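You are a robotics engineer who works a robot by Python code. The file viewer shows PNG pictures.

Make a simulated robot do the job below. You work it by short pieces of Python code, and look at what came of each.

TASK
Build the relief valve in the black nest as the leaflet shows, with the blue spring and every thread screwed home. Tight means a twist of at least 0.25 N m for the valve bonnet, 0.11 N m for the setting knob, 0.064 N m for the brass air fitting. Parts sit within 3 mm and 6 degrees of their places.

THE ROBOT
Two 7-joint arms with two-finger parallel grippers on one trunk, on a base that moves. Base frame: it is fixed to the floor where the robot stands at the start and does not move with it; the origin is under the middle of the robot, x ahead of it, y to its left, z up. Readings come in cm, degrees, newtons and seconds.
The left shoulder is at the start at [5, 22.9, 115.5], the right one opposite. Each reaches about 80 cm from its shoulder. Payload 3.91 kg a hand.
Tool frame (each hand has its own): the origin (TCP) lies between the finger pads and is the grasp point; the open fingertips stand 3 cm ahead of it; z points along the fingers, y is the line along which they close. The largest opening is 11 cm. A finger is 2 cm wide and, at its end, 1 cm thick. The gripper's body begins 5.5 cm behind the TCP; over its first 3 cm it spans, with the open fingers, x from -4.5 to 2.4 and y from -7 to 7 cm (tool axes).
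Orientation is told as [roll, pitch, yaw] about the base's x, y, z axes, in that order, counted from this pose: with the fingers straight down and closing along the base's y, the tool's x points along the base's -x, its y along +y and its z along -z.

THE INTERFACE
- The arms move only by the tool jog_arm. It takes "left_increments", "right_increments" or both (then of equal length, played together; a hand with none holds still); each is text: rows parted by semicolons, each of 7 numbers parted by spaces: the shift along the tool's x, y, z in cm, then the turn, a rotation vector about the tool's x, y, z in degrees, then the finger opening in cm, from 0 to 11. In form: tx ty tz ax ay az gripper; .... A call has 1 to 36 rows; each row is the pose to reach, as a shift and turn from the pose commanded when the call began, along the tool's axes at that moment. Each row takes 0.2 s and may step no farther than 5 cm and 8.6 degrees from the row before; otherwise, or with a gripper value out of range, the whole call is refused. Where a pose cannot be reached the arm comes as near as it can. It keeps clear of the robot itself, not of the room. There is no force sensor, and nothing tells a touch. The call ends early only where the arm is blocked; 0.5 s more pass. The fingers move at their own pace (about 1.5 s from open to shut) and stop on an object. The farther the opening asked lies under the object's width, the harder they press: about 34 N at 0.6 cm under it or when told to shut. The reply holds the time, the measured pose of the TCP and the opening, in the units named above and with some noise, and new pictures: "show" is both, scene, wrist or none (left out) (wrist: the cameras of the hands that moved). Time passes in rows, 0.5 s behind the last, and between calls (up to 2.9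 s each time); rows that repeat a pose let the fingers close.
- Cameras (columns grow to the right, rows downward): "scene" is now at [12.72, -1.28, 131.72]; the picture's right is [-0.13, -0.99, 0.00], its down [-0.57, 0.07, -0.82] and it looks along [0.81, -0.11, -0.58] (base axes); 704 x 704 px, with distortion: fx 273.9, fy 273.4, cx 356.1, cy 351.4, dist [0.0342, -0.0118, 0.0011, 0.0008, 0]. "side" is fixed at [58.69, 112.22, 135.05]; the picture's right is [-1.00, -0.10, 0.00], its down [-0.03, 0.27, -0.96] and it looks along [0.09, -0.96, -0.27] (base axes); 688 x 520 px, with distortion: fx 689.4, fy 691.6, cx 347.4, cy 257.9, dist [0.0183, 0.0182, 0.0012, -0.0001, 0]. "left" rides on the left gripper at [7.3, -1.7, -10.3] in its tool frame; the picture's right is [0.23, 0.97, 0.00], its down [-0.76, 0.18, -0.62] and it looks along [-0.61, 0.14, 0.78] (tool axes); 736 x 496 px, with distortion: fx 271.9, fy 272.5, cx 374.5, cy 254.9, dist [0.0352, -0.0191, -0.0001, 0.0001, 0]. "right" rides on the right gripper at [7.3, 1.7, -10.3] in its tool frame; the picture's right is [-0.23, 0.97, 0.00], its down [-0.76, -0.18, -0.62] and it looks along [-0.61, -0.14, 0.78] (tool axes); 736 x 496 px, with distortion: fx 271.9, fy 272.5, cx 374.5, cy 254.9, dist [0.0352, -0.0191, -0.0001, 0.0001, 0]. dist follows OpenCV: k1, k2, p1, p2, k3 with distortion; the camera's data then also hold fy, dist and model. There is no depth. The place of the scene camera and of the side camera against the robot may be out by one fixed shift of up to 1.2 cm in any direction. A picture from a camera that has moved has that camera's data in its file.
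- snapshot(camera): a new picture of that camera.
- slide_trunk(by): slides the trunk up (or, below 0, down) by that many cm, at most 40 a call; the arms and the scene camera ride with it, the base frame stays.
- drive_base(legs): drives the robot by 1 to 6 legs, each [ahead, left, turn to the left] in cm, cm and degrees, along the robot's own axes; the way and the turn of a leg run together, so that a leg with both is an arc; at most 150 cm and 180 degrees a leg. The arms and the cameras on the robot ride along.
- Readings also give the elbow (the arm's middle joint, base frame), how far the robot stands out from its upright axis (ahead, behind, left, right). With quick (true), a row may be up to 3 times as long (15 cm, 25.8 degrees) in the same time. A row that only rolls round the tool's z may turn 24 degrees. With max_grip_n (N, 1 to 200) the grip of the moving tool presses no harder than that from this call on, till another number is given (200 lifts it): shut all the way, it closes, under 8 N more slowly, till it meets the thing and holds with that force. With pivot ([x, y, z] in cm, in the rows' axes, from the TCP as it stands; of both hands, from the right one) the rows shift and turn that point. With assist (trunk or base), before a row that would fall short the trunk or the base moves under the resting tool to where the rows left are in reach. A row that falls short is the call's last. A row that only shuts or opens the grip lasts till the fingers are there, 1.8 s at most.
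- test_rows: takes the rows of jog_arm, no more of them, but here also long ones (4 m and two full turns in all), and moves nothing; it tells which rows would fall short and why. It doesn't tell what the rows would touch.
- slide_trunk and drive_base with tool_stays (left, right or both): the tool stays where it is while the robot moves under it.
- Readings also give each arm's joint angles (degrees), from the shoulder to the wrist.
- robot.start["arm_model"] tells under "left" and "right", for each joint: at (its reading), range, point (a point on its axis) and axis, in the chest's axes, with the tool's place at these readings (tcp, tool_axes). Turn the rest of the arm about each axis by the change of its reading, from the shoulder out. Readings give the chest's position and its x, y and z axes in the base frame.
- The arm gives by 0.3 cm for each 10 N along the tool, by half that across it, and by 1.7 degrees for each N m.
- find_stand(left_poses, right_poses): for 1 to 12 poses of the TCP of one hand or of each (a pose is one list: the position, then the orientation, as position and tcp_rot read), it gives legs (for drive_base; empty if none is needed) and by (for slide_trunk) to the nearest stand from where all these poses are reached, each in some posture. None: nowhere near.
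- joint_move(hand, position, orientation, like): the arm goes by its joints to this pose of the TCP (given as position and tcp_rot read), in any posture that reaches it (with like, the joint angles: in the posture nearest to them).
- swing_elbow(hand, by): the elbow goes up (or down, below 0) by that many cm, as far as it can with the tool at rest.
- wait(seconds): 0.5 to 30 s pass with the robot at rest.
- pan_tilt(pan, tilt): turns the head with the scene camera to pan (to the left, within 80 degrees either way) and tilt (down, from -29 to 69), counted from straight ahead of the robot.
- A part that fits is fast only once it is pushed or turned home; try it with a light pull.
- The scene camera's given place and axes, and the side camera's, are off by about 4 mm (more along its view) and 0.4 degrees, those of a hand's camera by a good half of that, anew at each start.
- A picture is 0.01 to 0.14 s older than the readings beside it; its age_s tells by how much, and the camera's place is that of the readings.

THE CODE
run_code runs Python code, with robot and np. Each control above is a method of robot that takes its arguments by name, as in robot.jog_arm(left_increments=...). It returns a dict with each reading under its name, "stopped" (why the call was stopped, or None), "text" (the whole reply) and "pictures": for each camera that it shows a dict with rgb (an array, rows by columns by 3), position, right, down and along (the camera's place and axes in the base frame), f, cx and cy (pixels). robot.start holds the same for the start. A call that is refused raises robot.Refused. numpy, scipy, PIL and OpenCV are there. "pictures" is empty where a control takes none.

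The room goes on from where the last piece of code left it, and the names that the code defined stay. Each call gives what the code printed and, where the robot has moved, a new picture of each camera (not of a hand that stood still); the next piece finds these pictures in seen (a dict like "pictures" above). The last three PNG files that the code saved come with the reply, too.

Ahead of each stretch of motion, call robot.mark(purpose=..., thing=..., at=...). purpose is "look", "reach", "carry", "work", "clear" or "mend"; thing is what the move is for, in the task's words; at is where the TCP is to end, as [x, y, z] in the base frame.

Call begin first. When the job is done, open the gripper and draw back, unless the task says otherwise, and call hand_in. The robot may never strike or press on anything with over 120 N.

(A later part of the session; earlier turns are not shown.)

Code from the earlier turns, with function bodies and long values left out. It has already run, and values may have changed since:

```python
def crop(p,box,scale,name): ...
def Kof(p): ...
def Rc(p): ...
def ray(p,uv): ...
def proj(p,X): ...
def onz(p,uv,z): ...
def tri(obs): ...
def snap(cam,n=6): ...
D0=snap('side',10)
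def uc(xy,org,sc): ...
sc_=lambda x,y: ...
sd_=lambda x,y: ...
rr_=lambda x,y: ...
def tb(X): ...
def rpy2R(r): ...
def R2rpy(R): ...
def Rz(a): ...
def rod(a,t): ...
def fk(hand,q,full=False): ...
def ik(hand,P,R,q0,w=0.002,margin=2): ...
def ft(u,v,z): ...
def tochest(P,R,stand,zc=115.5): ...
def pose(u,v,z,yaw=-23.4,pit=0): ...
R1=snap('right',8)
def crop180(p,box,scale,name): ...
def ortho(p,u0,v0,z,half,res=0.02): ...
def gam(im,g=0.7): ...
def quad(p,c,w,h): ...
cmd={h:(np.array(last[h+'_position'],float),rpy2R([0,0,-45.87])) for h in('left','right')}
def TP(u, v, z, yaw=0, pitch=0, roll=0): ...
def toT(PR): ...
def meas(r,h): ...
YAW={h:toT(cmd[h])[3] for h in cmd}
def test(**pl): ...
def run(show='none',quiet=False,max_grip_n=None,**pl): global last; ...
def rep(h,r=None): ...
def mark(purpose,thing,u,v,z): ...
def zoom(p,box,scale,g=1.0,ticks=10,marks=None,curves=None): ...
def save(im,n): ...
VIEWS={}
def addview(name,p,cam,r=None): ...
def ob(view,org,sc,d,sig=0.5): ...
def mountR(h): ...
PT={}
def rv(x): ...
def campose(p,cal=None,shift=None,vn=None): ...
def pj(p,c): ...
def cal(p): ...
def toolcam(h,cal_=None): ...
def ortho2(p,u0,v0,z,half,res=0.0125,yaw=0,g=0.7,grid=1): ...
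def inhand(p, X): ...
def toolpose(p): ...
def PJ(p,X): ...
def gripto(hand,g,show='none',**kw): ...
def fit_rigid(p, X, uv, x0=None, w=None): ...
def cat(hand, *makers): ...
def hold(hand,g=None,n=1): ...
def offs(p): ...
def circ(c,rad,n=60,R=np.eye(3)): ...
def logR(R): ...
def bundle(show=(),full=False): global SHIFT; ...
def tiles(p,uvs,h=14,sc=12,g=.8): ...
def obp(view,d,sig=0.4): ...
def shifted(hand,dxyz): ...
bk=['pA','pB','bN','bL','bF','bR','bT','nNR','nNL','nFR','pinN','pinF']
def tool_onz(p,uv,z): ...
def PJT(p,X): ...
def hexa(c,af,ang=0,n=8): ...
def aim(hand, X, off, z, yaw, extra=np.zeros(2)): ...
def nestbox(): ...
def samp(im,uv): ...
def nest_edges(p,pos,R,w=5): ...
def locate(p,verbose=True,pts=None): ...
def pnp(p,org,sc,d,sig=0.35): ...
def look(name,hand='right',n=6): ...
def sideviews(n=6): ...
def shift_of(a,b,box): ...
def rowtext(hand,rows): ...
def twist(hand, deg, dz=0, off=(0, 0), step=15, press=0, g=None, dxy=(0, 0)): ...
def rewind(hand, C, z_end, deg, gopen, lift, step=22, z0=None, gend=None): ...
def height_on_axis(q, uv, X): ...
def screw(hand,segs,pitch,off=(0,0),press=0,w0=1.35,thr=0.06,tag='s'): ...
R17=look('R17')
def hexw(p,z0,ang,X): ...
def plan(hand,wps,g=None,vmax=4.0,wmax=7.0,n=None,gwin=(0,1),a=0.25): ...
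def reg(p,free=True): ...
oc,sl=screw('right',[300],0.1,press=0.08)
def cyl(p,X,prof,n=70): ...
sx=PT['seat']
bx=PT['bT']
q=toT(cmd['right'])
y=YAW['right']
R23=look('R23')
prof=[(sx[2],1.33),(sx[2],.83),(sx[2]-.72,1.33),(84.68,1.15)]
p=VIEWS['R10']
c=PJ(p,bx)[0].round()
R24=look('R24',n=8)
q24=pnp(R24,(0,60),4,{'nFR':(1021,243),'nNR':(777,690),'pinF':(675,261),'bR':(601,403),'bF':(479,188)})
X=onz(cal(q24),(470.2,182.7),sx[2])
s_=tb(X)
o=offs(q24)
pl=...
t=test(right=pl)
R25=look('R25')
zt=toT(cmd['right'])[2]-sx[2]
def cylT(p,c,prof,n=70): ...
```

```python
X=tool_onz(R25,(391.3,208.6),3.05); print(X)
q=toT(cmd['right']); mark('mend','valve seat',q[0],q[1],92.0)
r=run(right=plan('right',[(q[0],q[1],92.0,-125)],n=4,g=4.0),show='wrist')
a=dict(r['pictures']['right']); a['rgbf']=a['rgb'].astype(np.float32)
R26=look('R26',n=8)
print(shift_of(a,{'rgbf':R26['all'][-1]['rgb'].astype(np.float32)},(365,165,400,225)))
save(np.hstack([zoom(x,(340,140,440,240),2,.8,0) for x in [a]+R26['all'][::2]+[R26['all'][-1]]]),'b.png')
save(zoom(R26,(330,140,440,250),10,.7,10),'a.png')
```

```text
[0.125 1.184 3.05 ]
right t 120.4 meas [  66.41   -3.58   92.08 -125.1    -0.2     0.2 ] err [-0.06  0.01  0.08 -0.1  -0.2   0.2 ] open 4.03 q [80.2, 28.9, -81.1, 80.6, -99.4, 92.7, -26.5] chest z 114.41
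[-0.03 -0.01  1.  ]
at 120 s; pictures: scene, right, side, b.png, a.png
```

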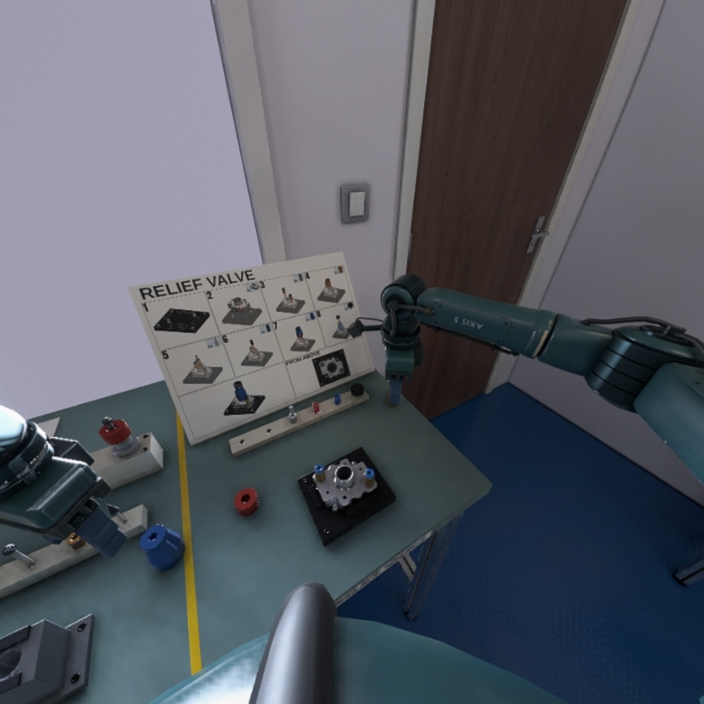

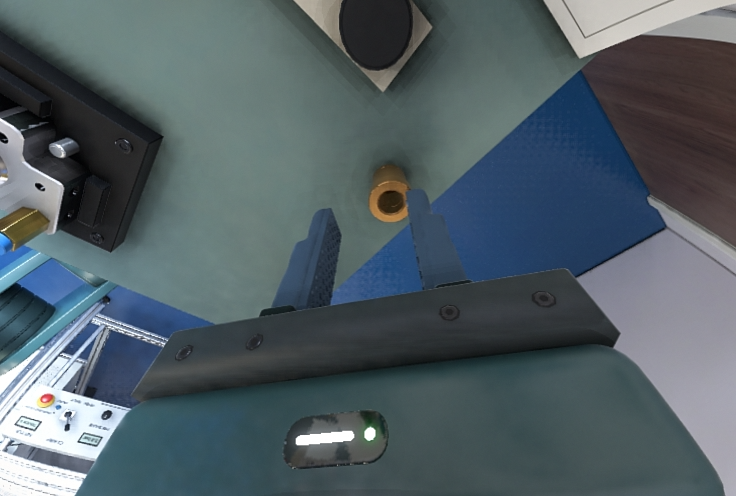

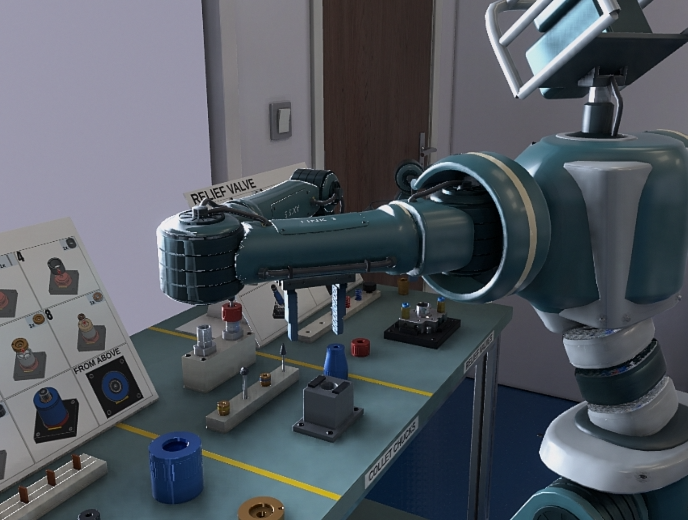

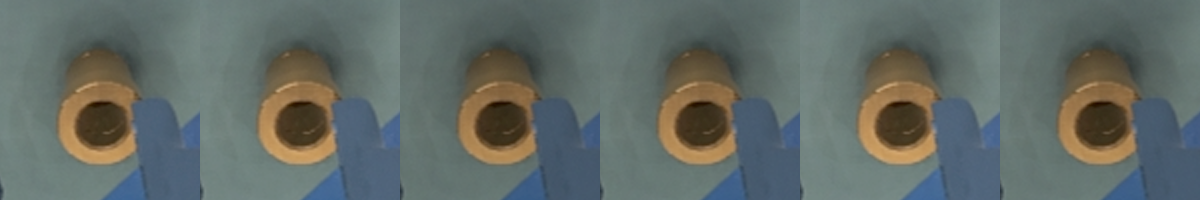

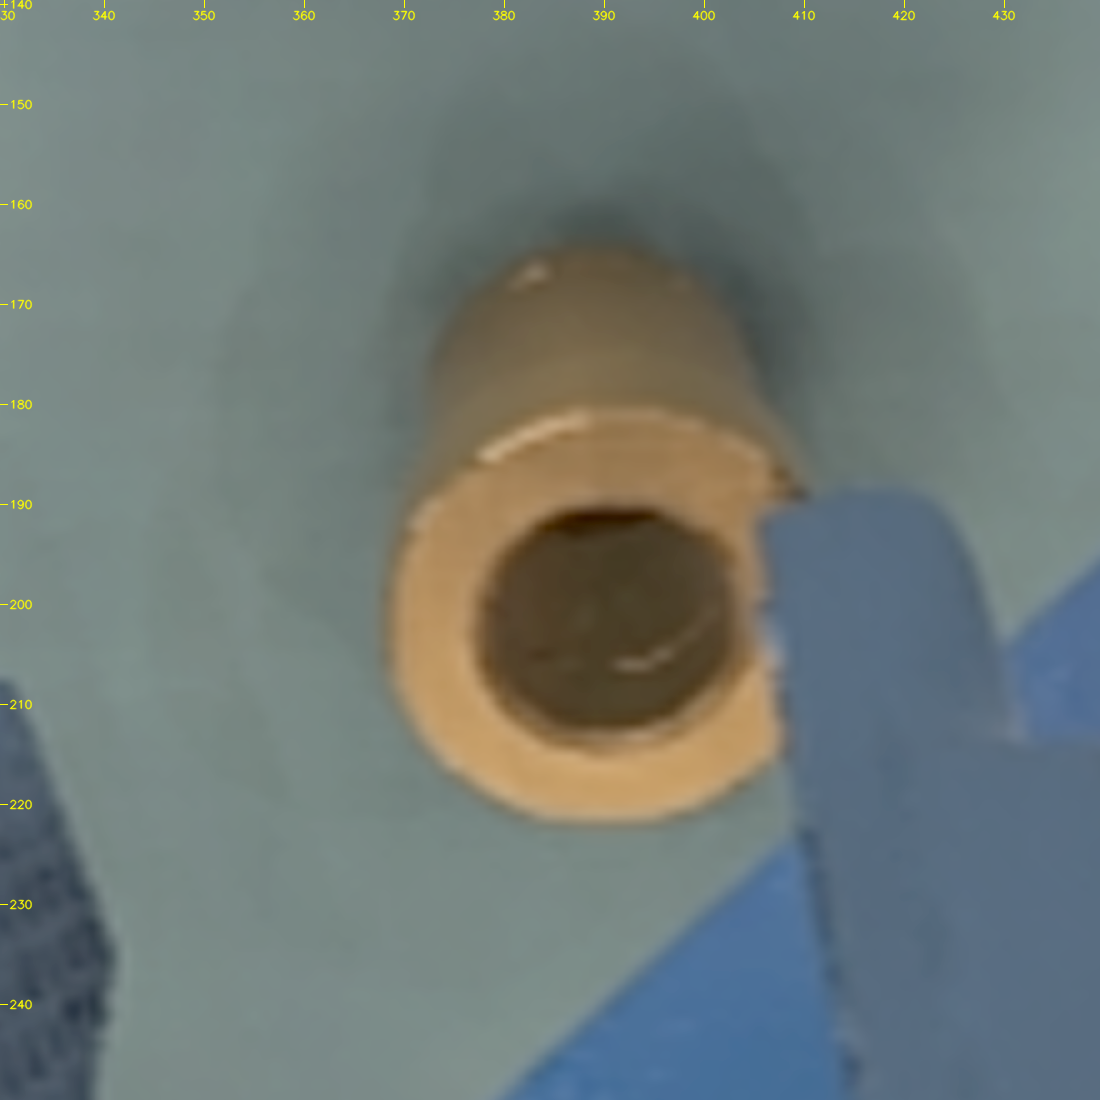

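```python
X=tool_onz(R26,(390.6,202.2),4.1); print(X)
q=shifted('right',[X[0],X[1]+.02,0.15]); q2=q.copy(); q2[2]=90.42
mark('reach','valve seat',*q2[:3])
r=run(right=plan('right',[q,q2],n=7,g=3.7))
R27=look('R27')
zt=2.5
save(zoom(R27,(320,160,430,270),10,.7,10,curves=cylT(R27,(0,-.02),[(zt,1.35),(zt,.83),(zt+.72,1.35),(zt+3.22,1.12)])),'a.png')
```

```text
[-0.035  1.165  4.1  ]
right t 122.3 meas [  67.37   -4.13   90.25 -125.     -0.1     0.2 ] err [-0.05  0.16 -0.17  0.   -0.1   0.2 ] open 3.76 q [79.1, 27.6, -81.8, 76.7, -100.3, 90.8, -29.1] chest z 114.41
at 122 s; pictures: scene, right, side, a.png
```

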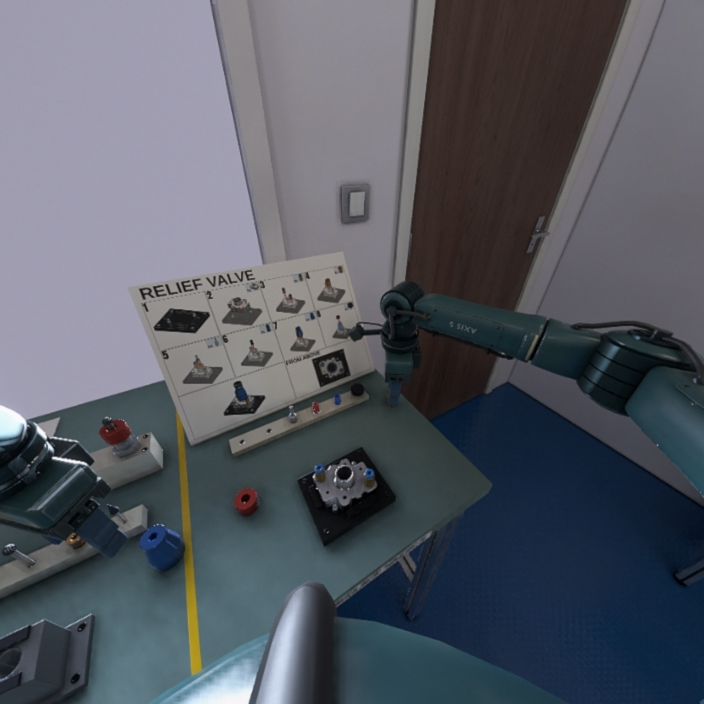

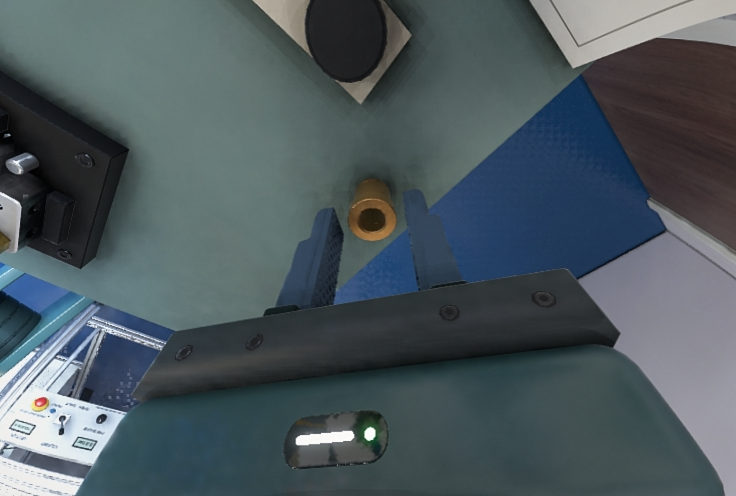

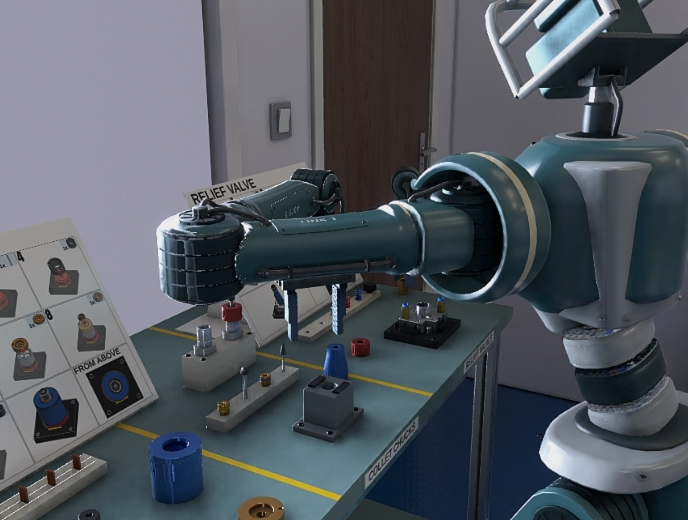

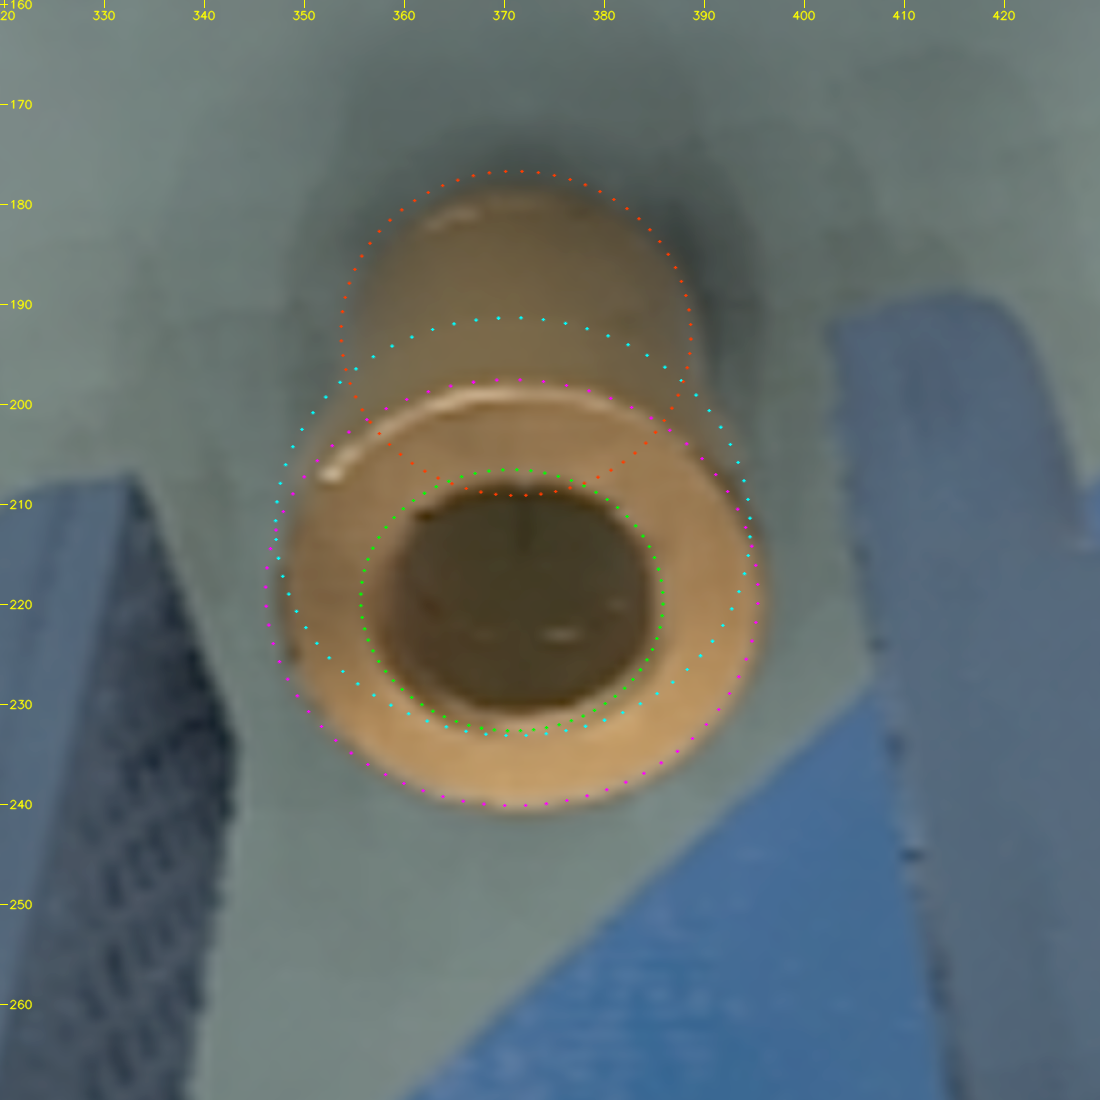

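```python
r=gripto('right',0.0,max_grip_n=24); R28=look('R28')
assert 2.4<r['right_opening']<2.85
q=toT(cmd['right']); b_=tb(PT['bT'])
pl=cat('right',lambda:plan('right',[(q[0]-.1,q[1]+.1,93,-125),(64,0.5,97.6,-125),(56.3,12.4,97.6,-125),(b_[0],b_[1],96.35,-125)],vmax=3.0),lambda:hold('right'))
t=test(right=pl); assert 'every row' in t['text']
mark('carry','valve seat',b_[0],b_[1],93.35)
r=run(right=pl)
R29=look('R29'); L17,D12=sideviews()
save(zoom(R29,(230,50,520,280),4.8,.7,20,marks=PJ(R29,[PT[k] for k in bk+['nFL']])),'a.png')
save(np.hstack([zoom(L17,(0,250,80,330),9,.7,10),zoom(D12,(385,260,465,340),9,.6,10)]),'b.png')
save(np.hstack([zoom(p,(335,170,410,250),9,.7,10,curves=cylT(p,(0,0),[(zt,1.33),(zt,.83),(zt+3.15,1.1)])) for p in(R28,R29)]),'c.png')
```

```text
right t 123.1 meas [  67.38   -4.14   90.26 -125.     -0.2     0.2 ] err [-0.05  0.15 -0.16  0.   -0.2   0.2 ] open 2.62 q [79.1, 27.6, -81.8, 76.7, -100.3, 90.8, -29.1] chest z 114.41
every row is in reach
right t 125.9 meas [  55.2    14.18   96.18 -125.2    -0.1    -0.1 ] err [ 0.02  0.1  -0.17 -0.2  -0.1  -0.1 ] open 2.62 q [81.8, 20.2, -80.1, 112.0, -94.5, 99.4, 13.4] chest z 114.41
at 126 s; pictures: scene, right, side, a.png, b.png, c.png
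```

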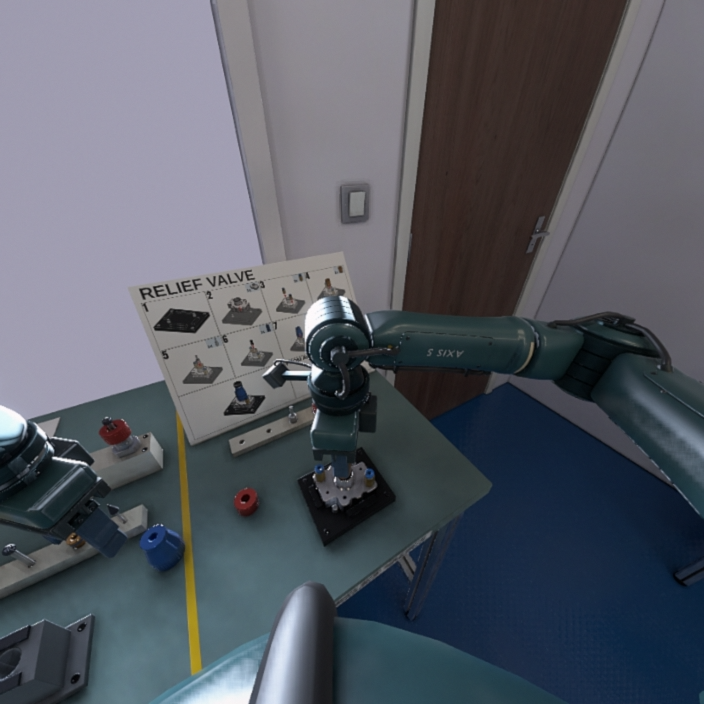

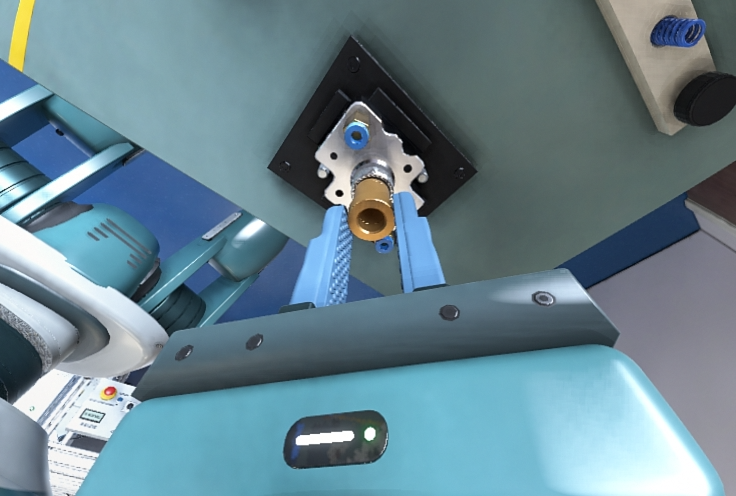

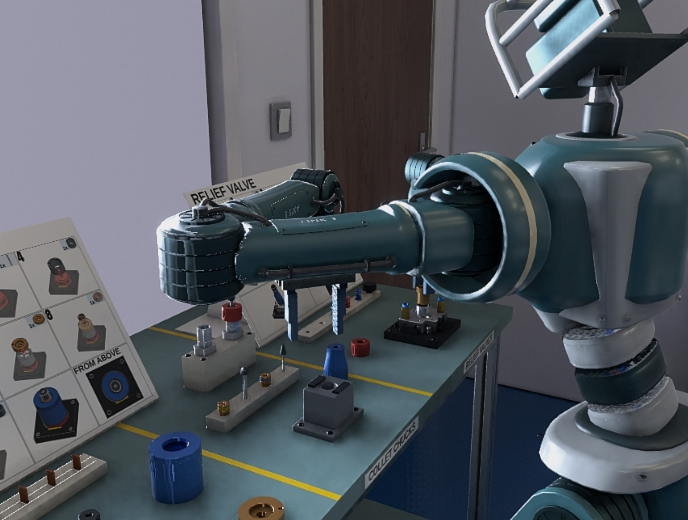

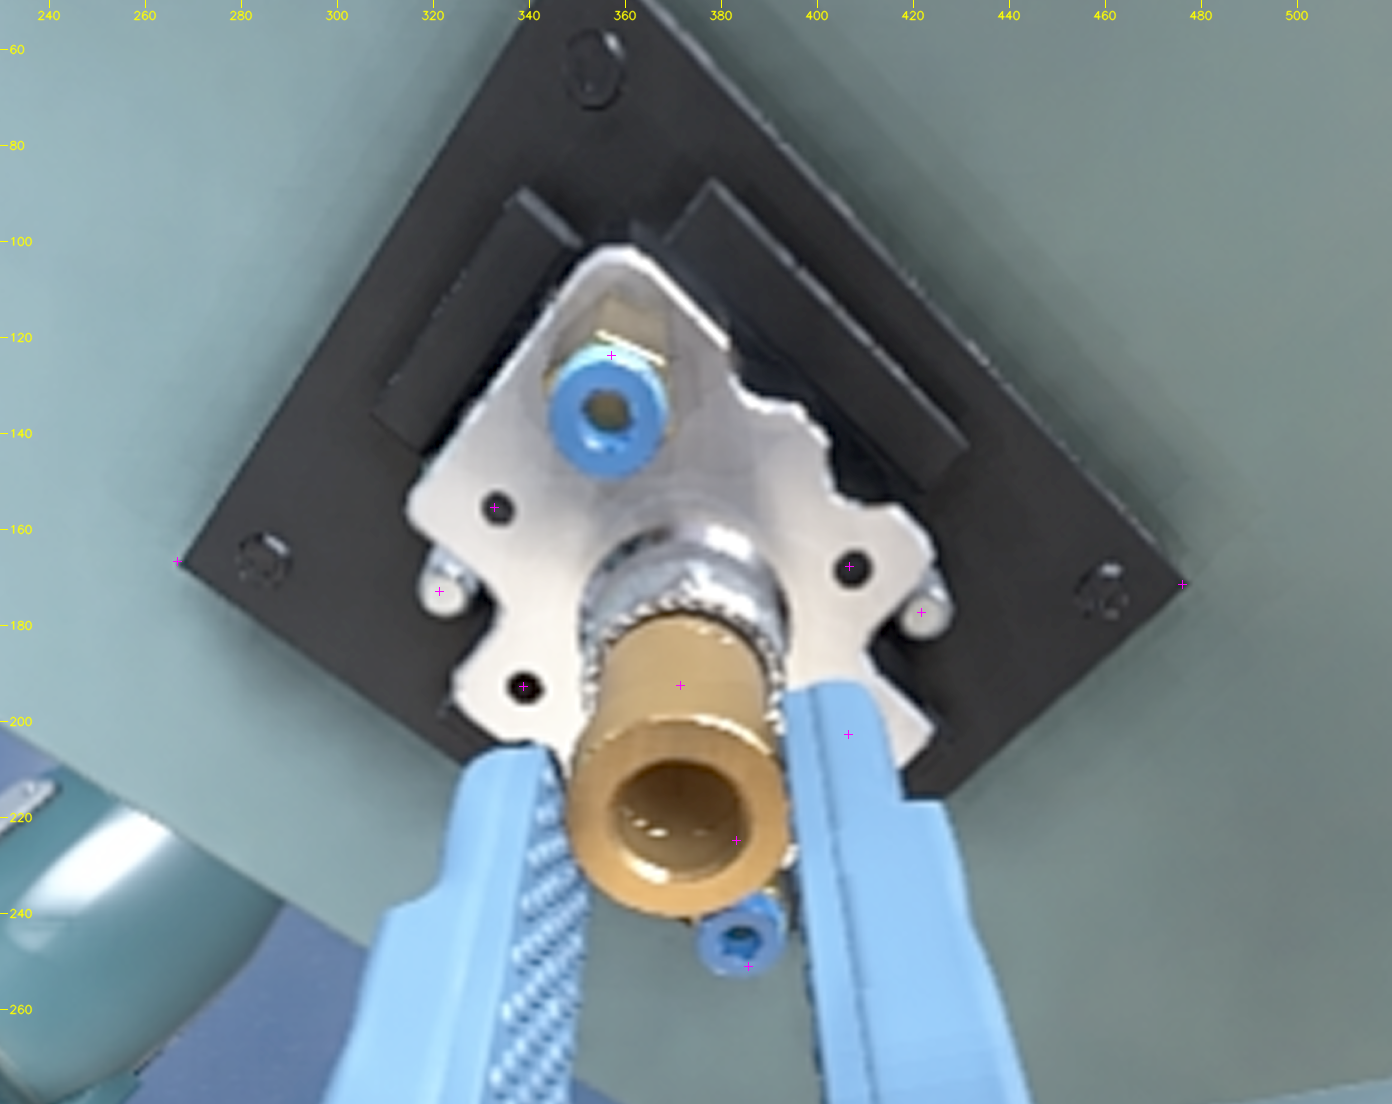

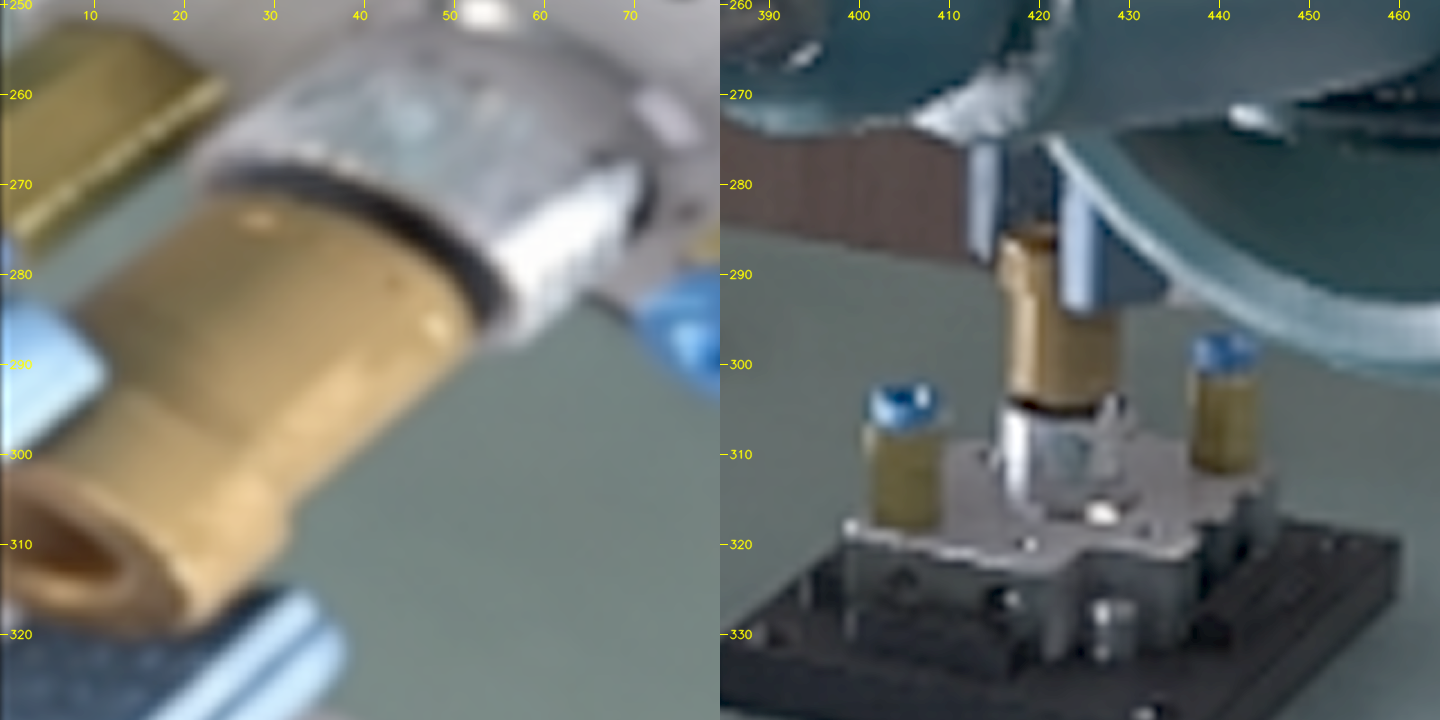

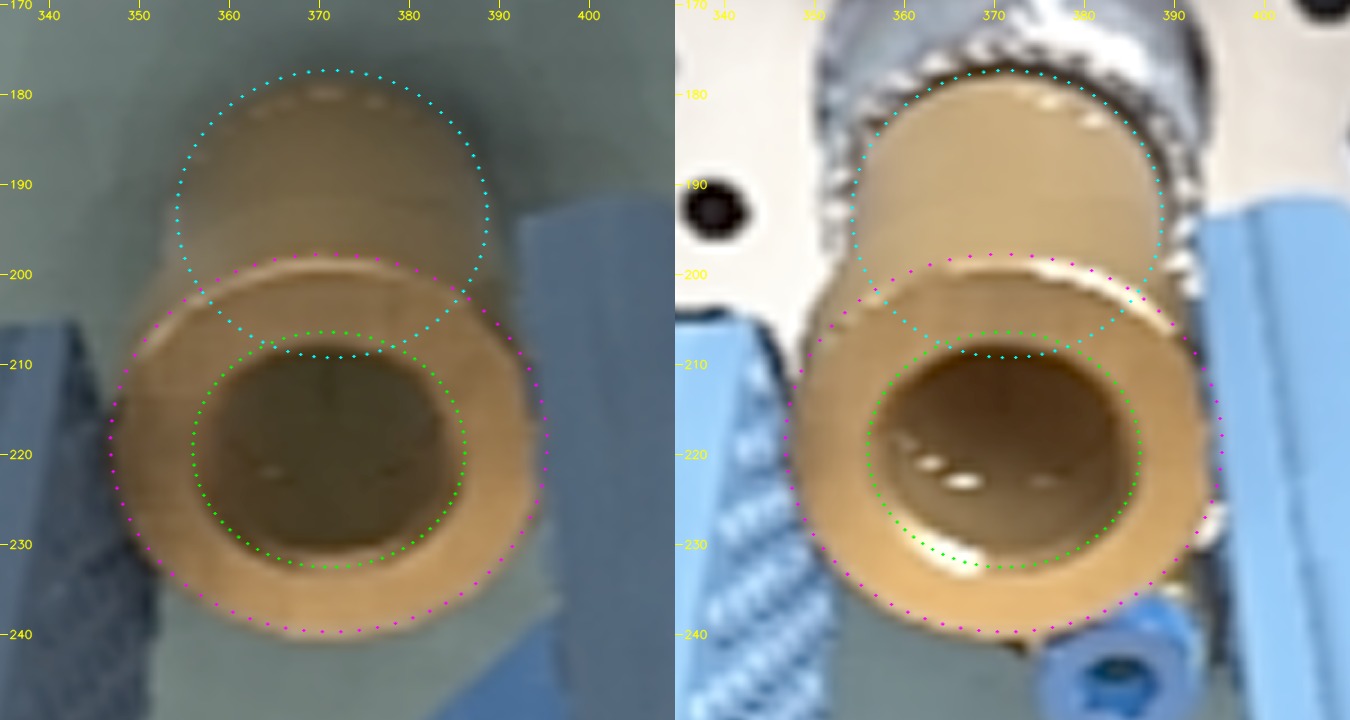

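```python
q29=pnp(R29,(230,50),4.8,{'bL':(498,508),'bF':(853,569),'bN':(524,687),'nFR':(1187,583),'nNL':(178,566)})
ip=inhand(q29,PT['bT']); d=ip[:2]-np.array([-0.035,-0.005]); print(ip,d)
assert np.linalg.norm(d)<0.2
q=shifted('right',[d[0],d[1],0.1]); q2=q.copy(); q2[2]=toT(cmd['right'])[2]-(ip[2]-(2.45+0.72))-0.08; print(q2)
r=run(right=plan('right',[q,q2],n=9))
R30=look('R30'); L18,D13=sideviews()
save(zoom(R30,(230,20,520,280),4.5,.7,20,marks=PJ(R30,[PT[k] for k in bk+['nFL']])),'a.png')
save(np.hstack([zoom(L18,(0,240,80,320),9,.7,10),zoom(D13,(385,260,465,340),9,.6,10)]),'b.png')
```

```text
pnp res [-0.2  0.2 -0.1 -0.4  0.4  0.2 -0.1  0.4  0.  -0.5] tool [  55.273   14.19    96.265 -125.172   -0.111   -0.112] vs cmd [ 0.096  0.108 -0.085 -0.172 -0.111 -0.112]
[-0.132 -0.005  6.079] [-0.097  0.   ]
[  55.122   14.003   93.361 -125.       0.       0.   ]
right t 128.0 meas [  55.3    14.08   93.64 -125.2    -0.1     0.  ] err [ 0.17  0.08  0.28 -0.2  -0.1   0.  ] open 2.62 q [79.3, 20.8, -82.5, 112.0, -97.9, 97.1, 12.6] chest z 114.43
at 128 s; pictures: scene, right, side, a.png, b.png
```

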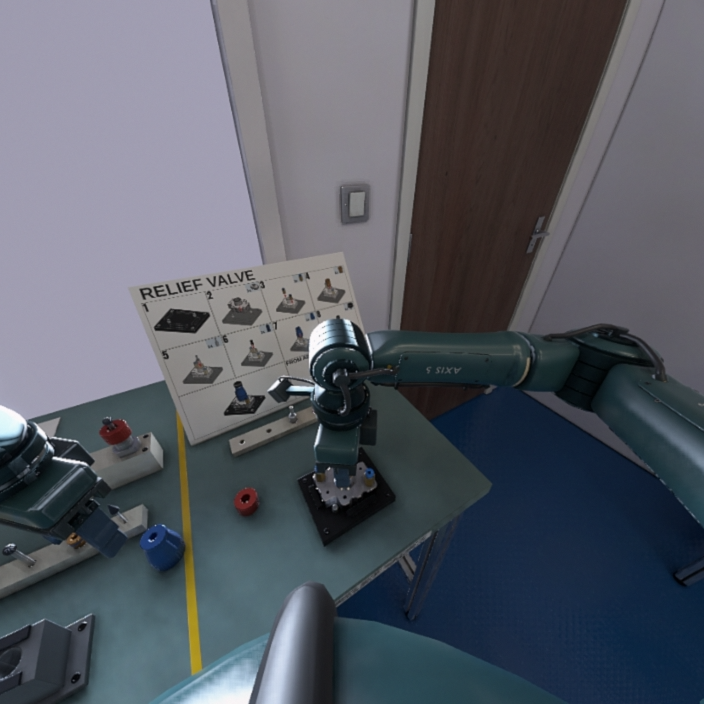

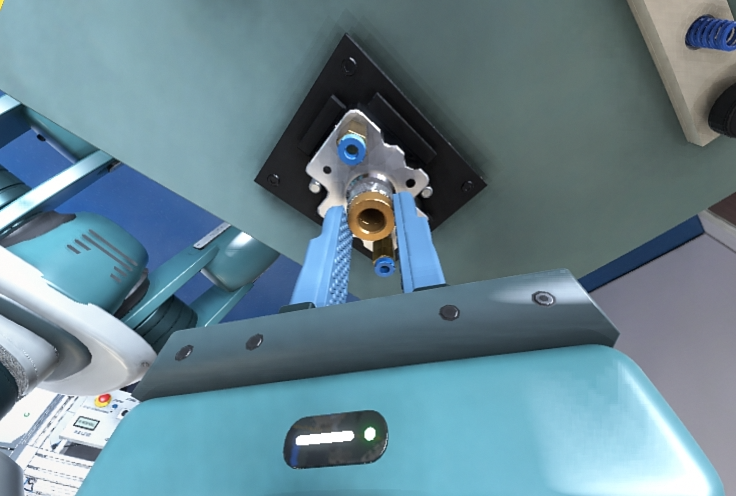

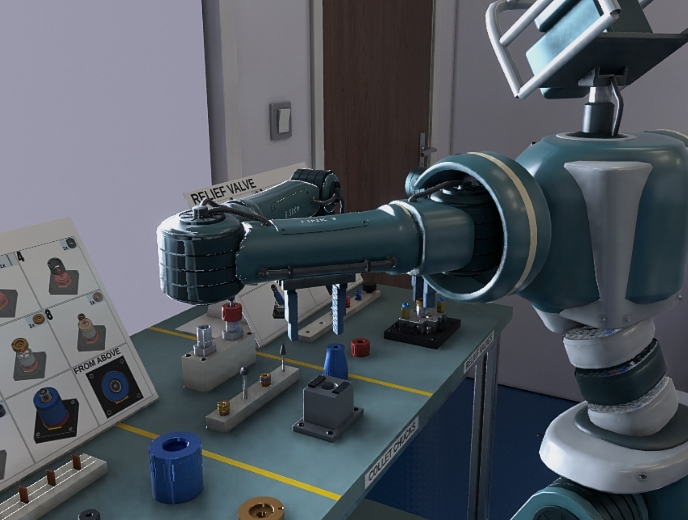

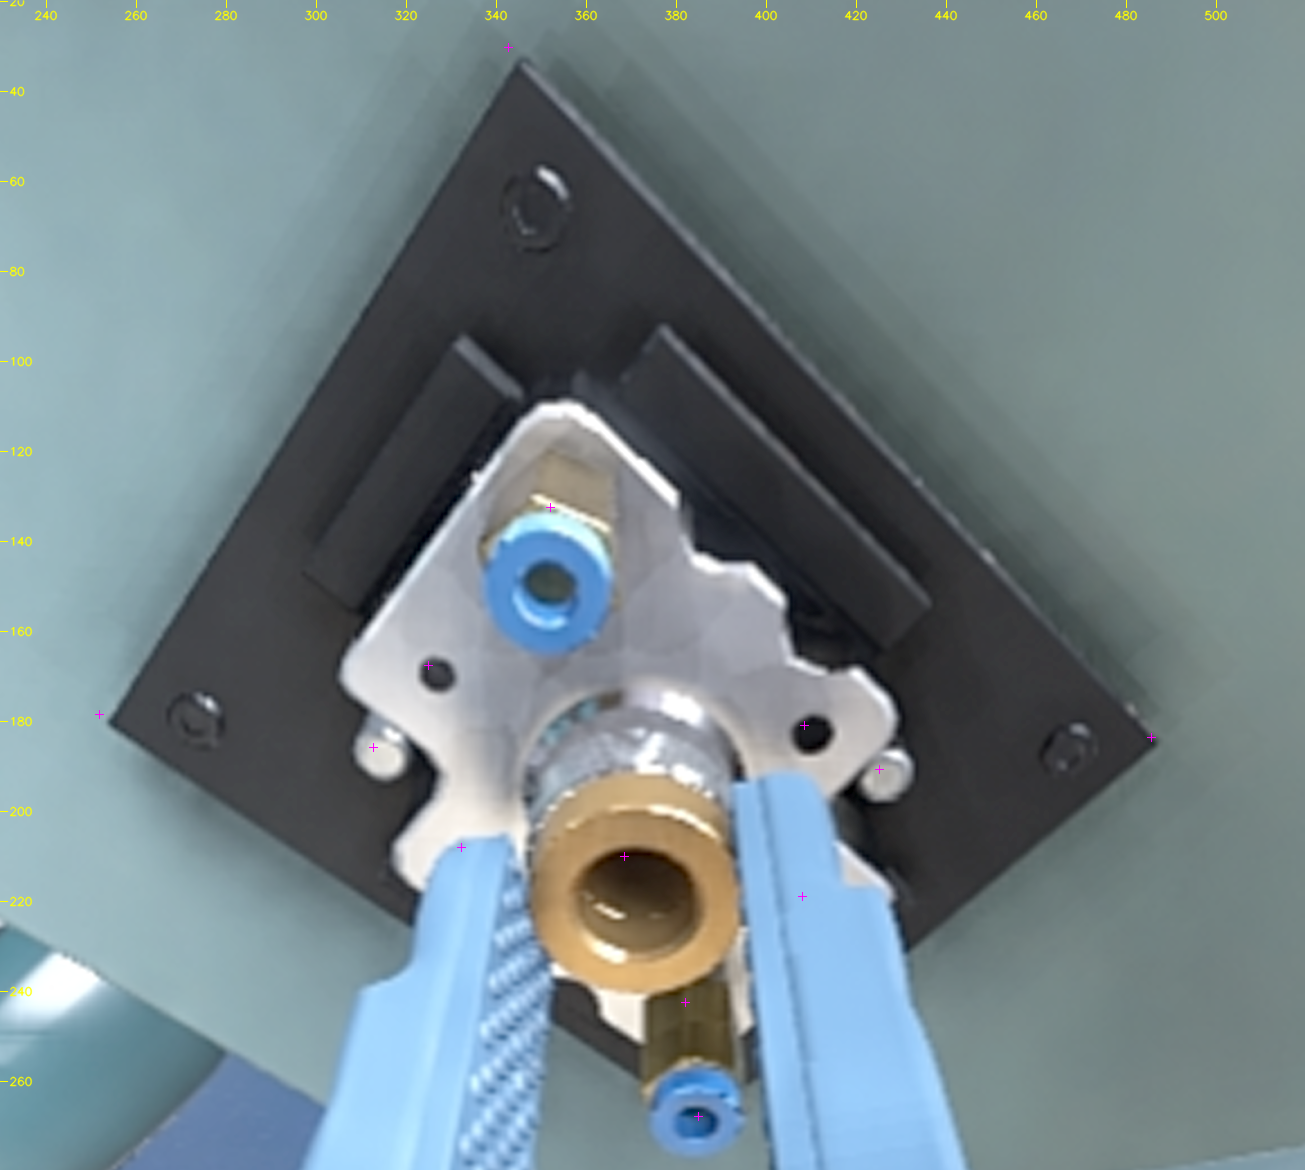

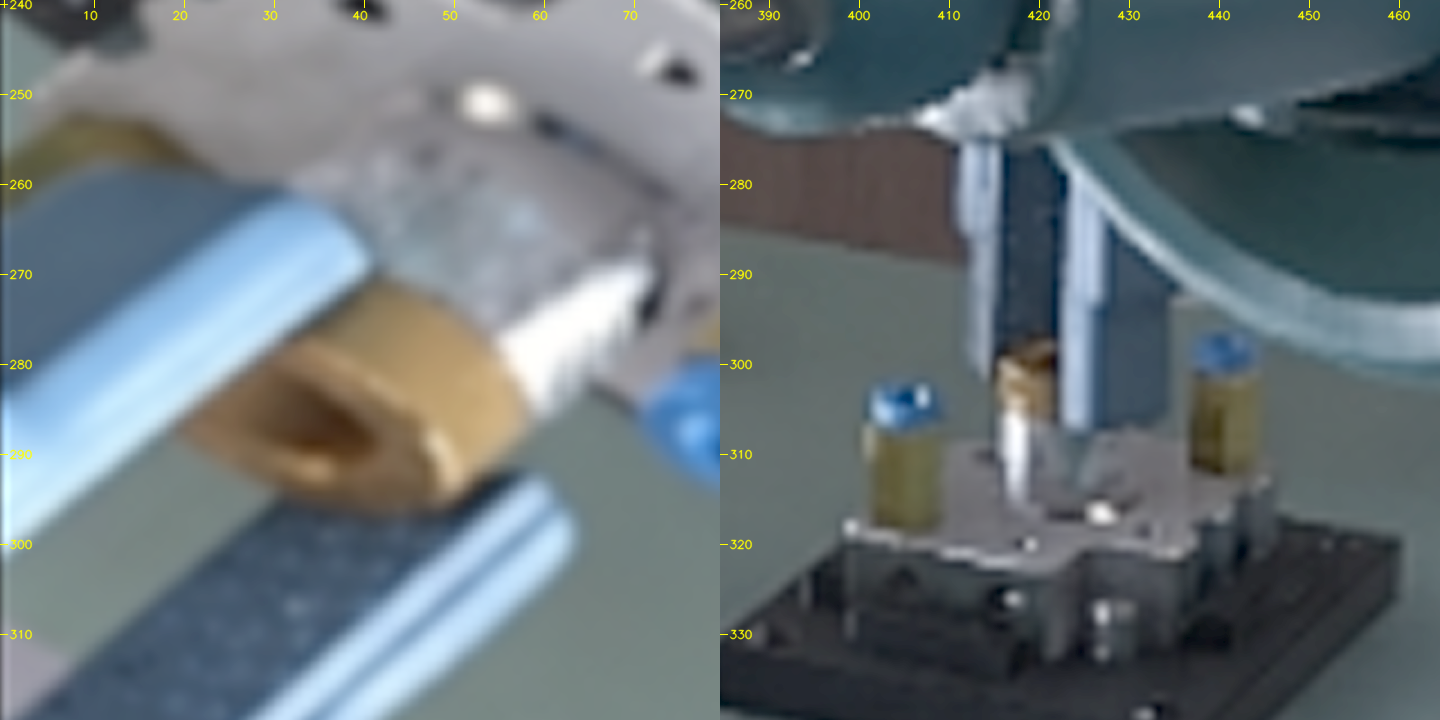

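```python
q30=pnp(R30,(230,20),4.5,{'bL':(437,674),'bF':(812,734),'nFR':(1159,743),'nNL':(108,721),'nFL':(521,62)})
ip=inhand(q30,PT['bT']); print(ip,'seat top z',toT(toolpose(q30))[2]-2.45,height_on_axis(q30,uc((636,901),(230,20),4.5),PT['bT']),'fit B top',height_on_axis(q30,uc((546,594),(230,20),4.5),PT['pB']),'fit A top',height_on_axis(q30,uc((695,1123),(230,20),4.5),PT['pA']))
px=PT['poppet']; zr=PT['rackL'][2]; print(tb(px),zr)
prof=[(px[2],.28),(px[2]-2.3,.70),(zr,.70),(px[2]-2.3,.28)]
ims=[];ims2=[]
for p in(VIEWS['R5'],VIEWS['R18'],R17,oc[0]):
    c=PJ(p,px-[0,0,1.9])[0].round(); ims.append(zoom(p,(c[0]-42,c[1]-42,c[0]+42,c[1]+42),4.4,.8,20,curves=cyl(p,px,prof,30)));ims2.append(zoom(p,(c[0]-42,c[1]-42,c[0]+42,c[1]+42),4.4,.8,20))
save(np.vstack([np.hstack(ims),np.hstack(ims2)]),'a.png')
save(zoom(D0,(322,280,385,325),20,.6,10,curves=cyl(D0,px,prof,16)),'b.png')
crop180(R1,(600,160,736,260),10,'c.png')
```

```text
pnp res [ 0.2  0.   0.2 -0.1 -0.3  0.3  0.3  0.2 -0.5 -0.3] tool [  55.252   14.094   93.688 -125.105   -0.084   -0.028] vs cmd [ 0.13   0.091  0.328 -0.105 -0.084 -0.028]
[-0.047 -0.053  3.502] seat top z 91.2383384775194 (np.float64(91.081), array([-0.6, -0. ])) fit B top (np.float64(91.059), array([-0.1, -0. ])) fit A top (np.float64(91.034), array([ 0.9, -0. ]))
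[72.616 16.726 89.721] 86.00191073045723
at 128 s; pictures: a.png, b.png, c.png
```

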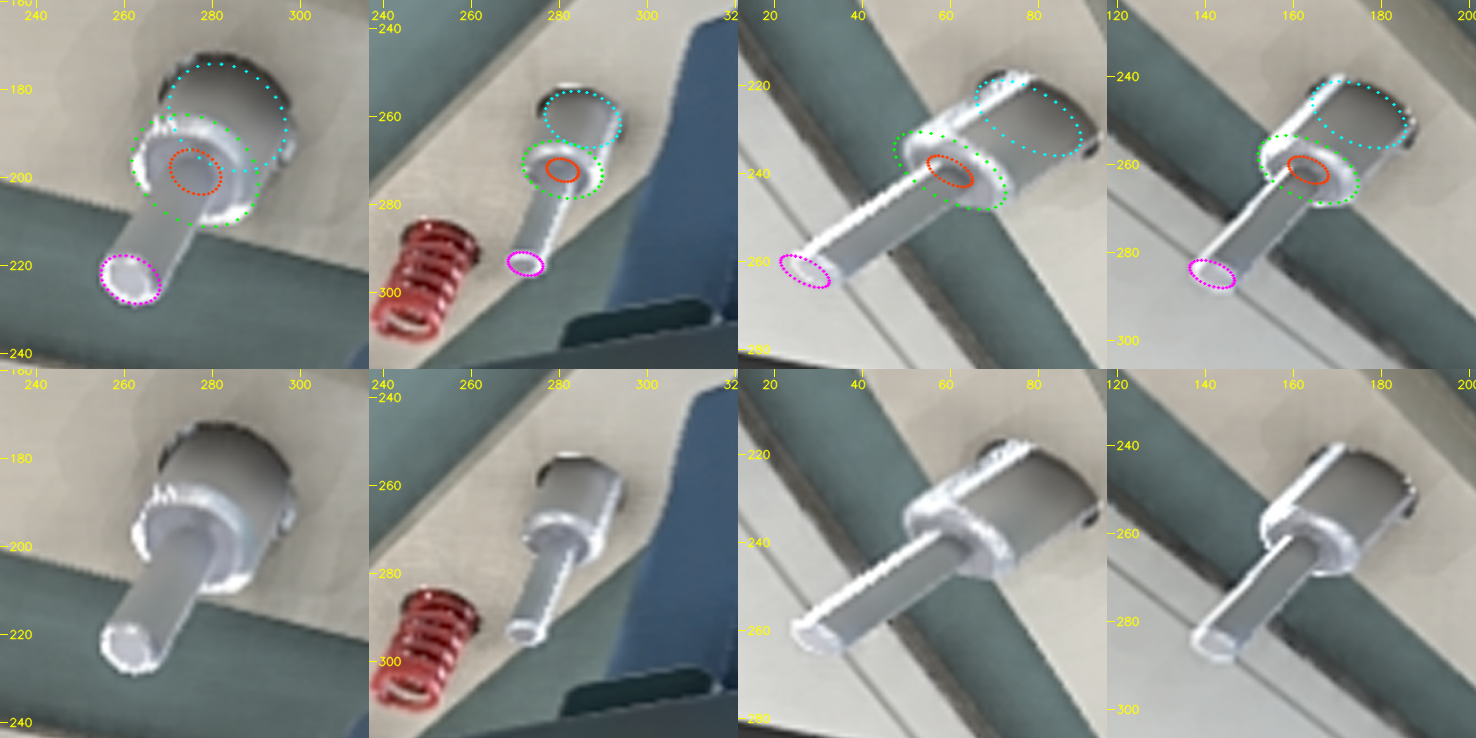

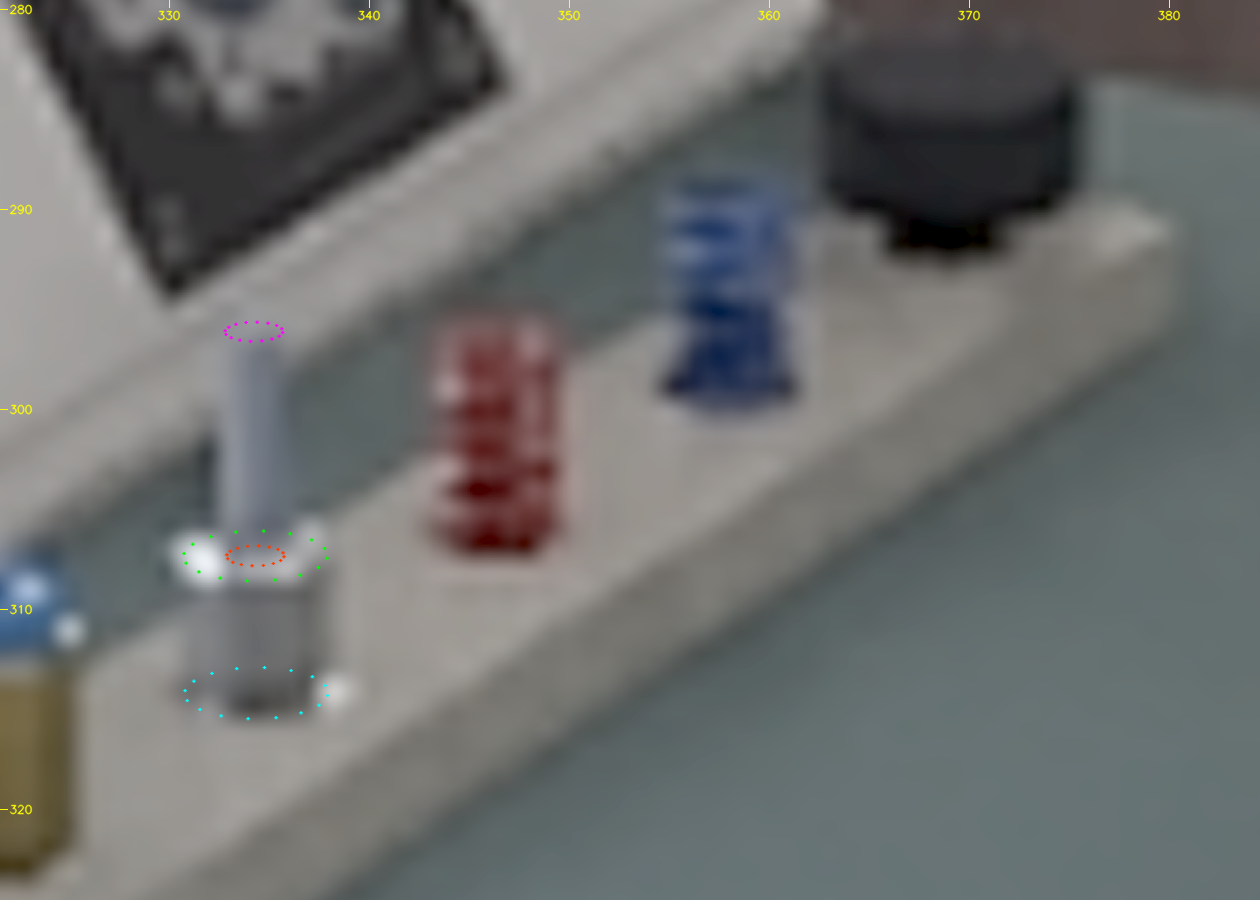

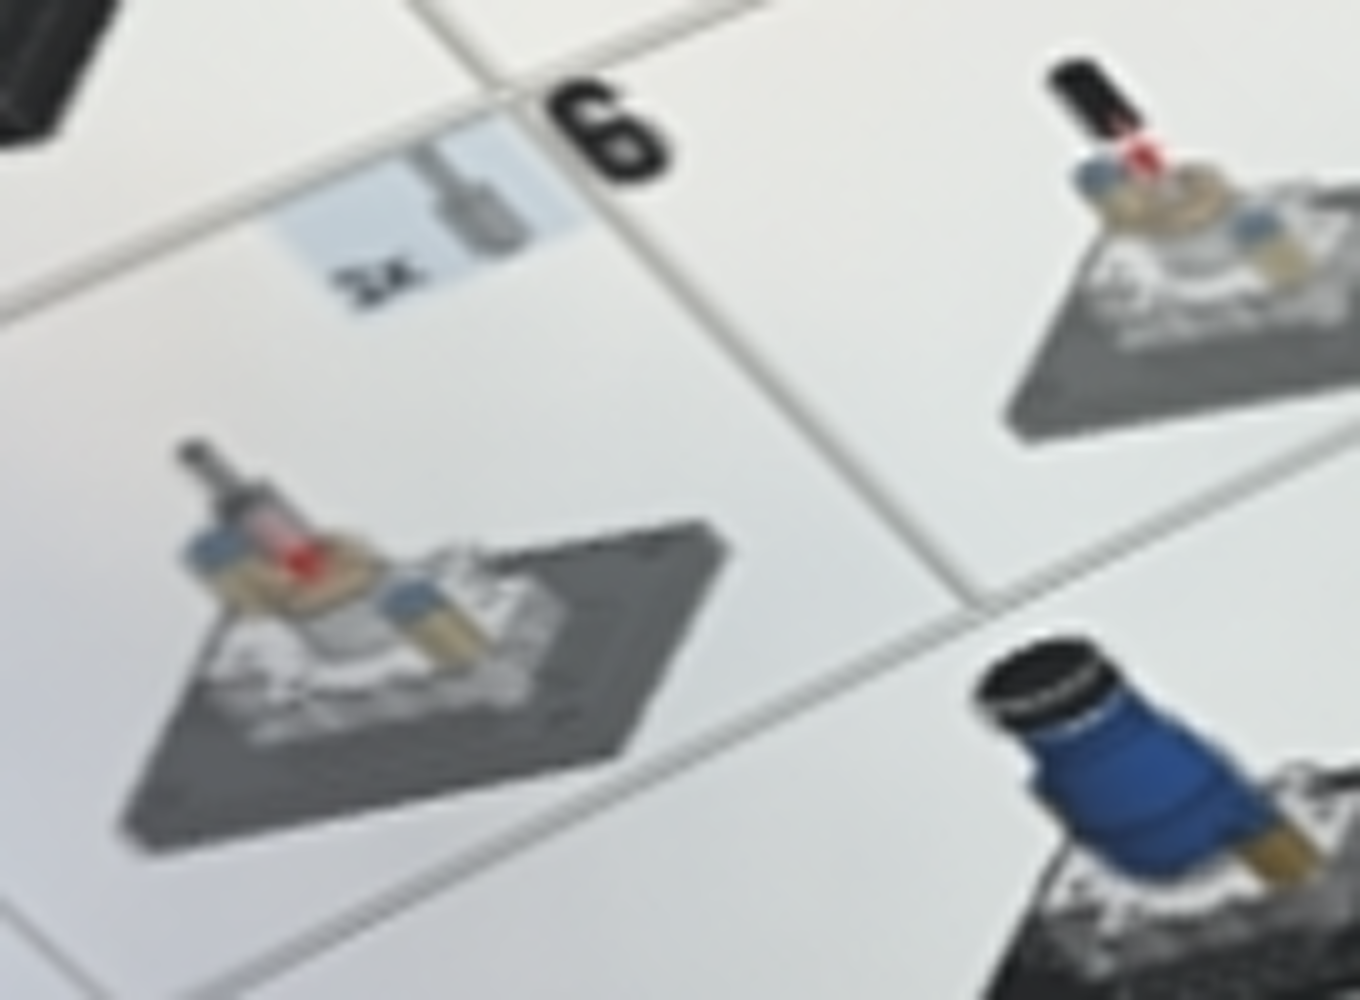

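```python
q=toT(cmd['right']); p_=tb(PT['poppet'])
pl=cat('right',lambda:hold('right',3.4),lambda:plan('right',[(q[0]+.05,q[1]+.05,95.2,-124),(59,14.6,96.8,-108),(70.5,16.4,95.8,-63),(p_[0],p_[1]-.05,93.8,-55)],g=2.2,gwin=(0.3,0.8),vmax=3.0,wmax=7,a=0.2))
t=test(right=pl); assert 'every row' in t['text']
mark('reach','poppet',p_[0],p_[1],91.7)
r=run(right=pl)
R31=look('R31'); L19,D14=sideviews()
save(zoom(R31,(325,140,425,240),10,.8,10,curves=cyl(R31,px,prof,30)),'a.png')
save(zoom(R31,(150,60,560,330),3.4,.8,20,marks=PJ(R31,[PT[k] for k in('rackL','leafI','leafBL','nFR','nFL')])),'b.png')
save(np.hstack([zoom(L19,(0,240,80,320),9,.7,10),zoom(D14,(385,260,465,340),9,.6,10)]),'c.png')
```

```text
every row is in reach
right t 131.5 meas [ 72.55  16.51  93.71 -55.     0.    -0.2 ] err [-0.07 -0.17 -0.09  0.    0.   -0.2 ] open 2.2 q [84.9, -3.7, -84.9, 59.4, -97.1, 92.2, -84.6] chest z 114.41
at 132 s; pictures: scene, right, side, a.png, b.png, c.png
```

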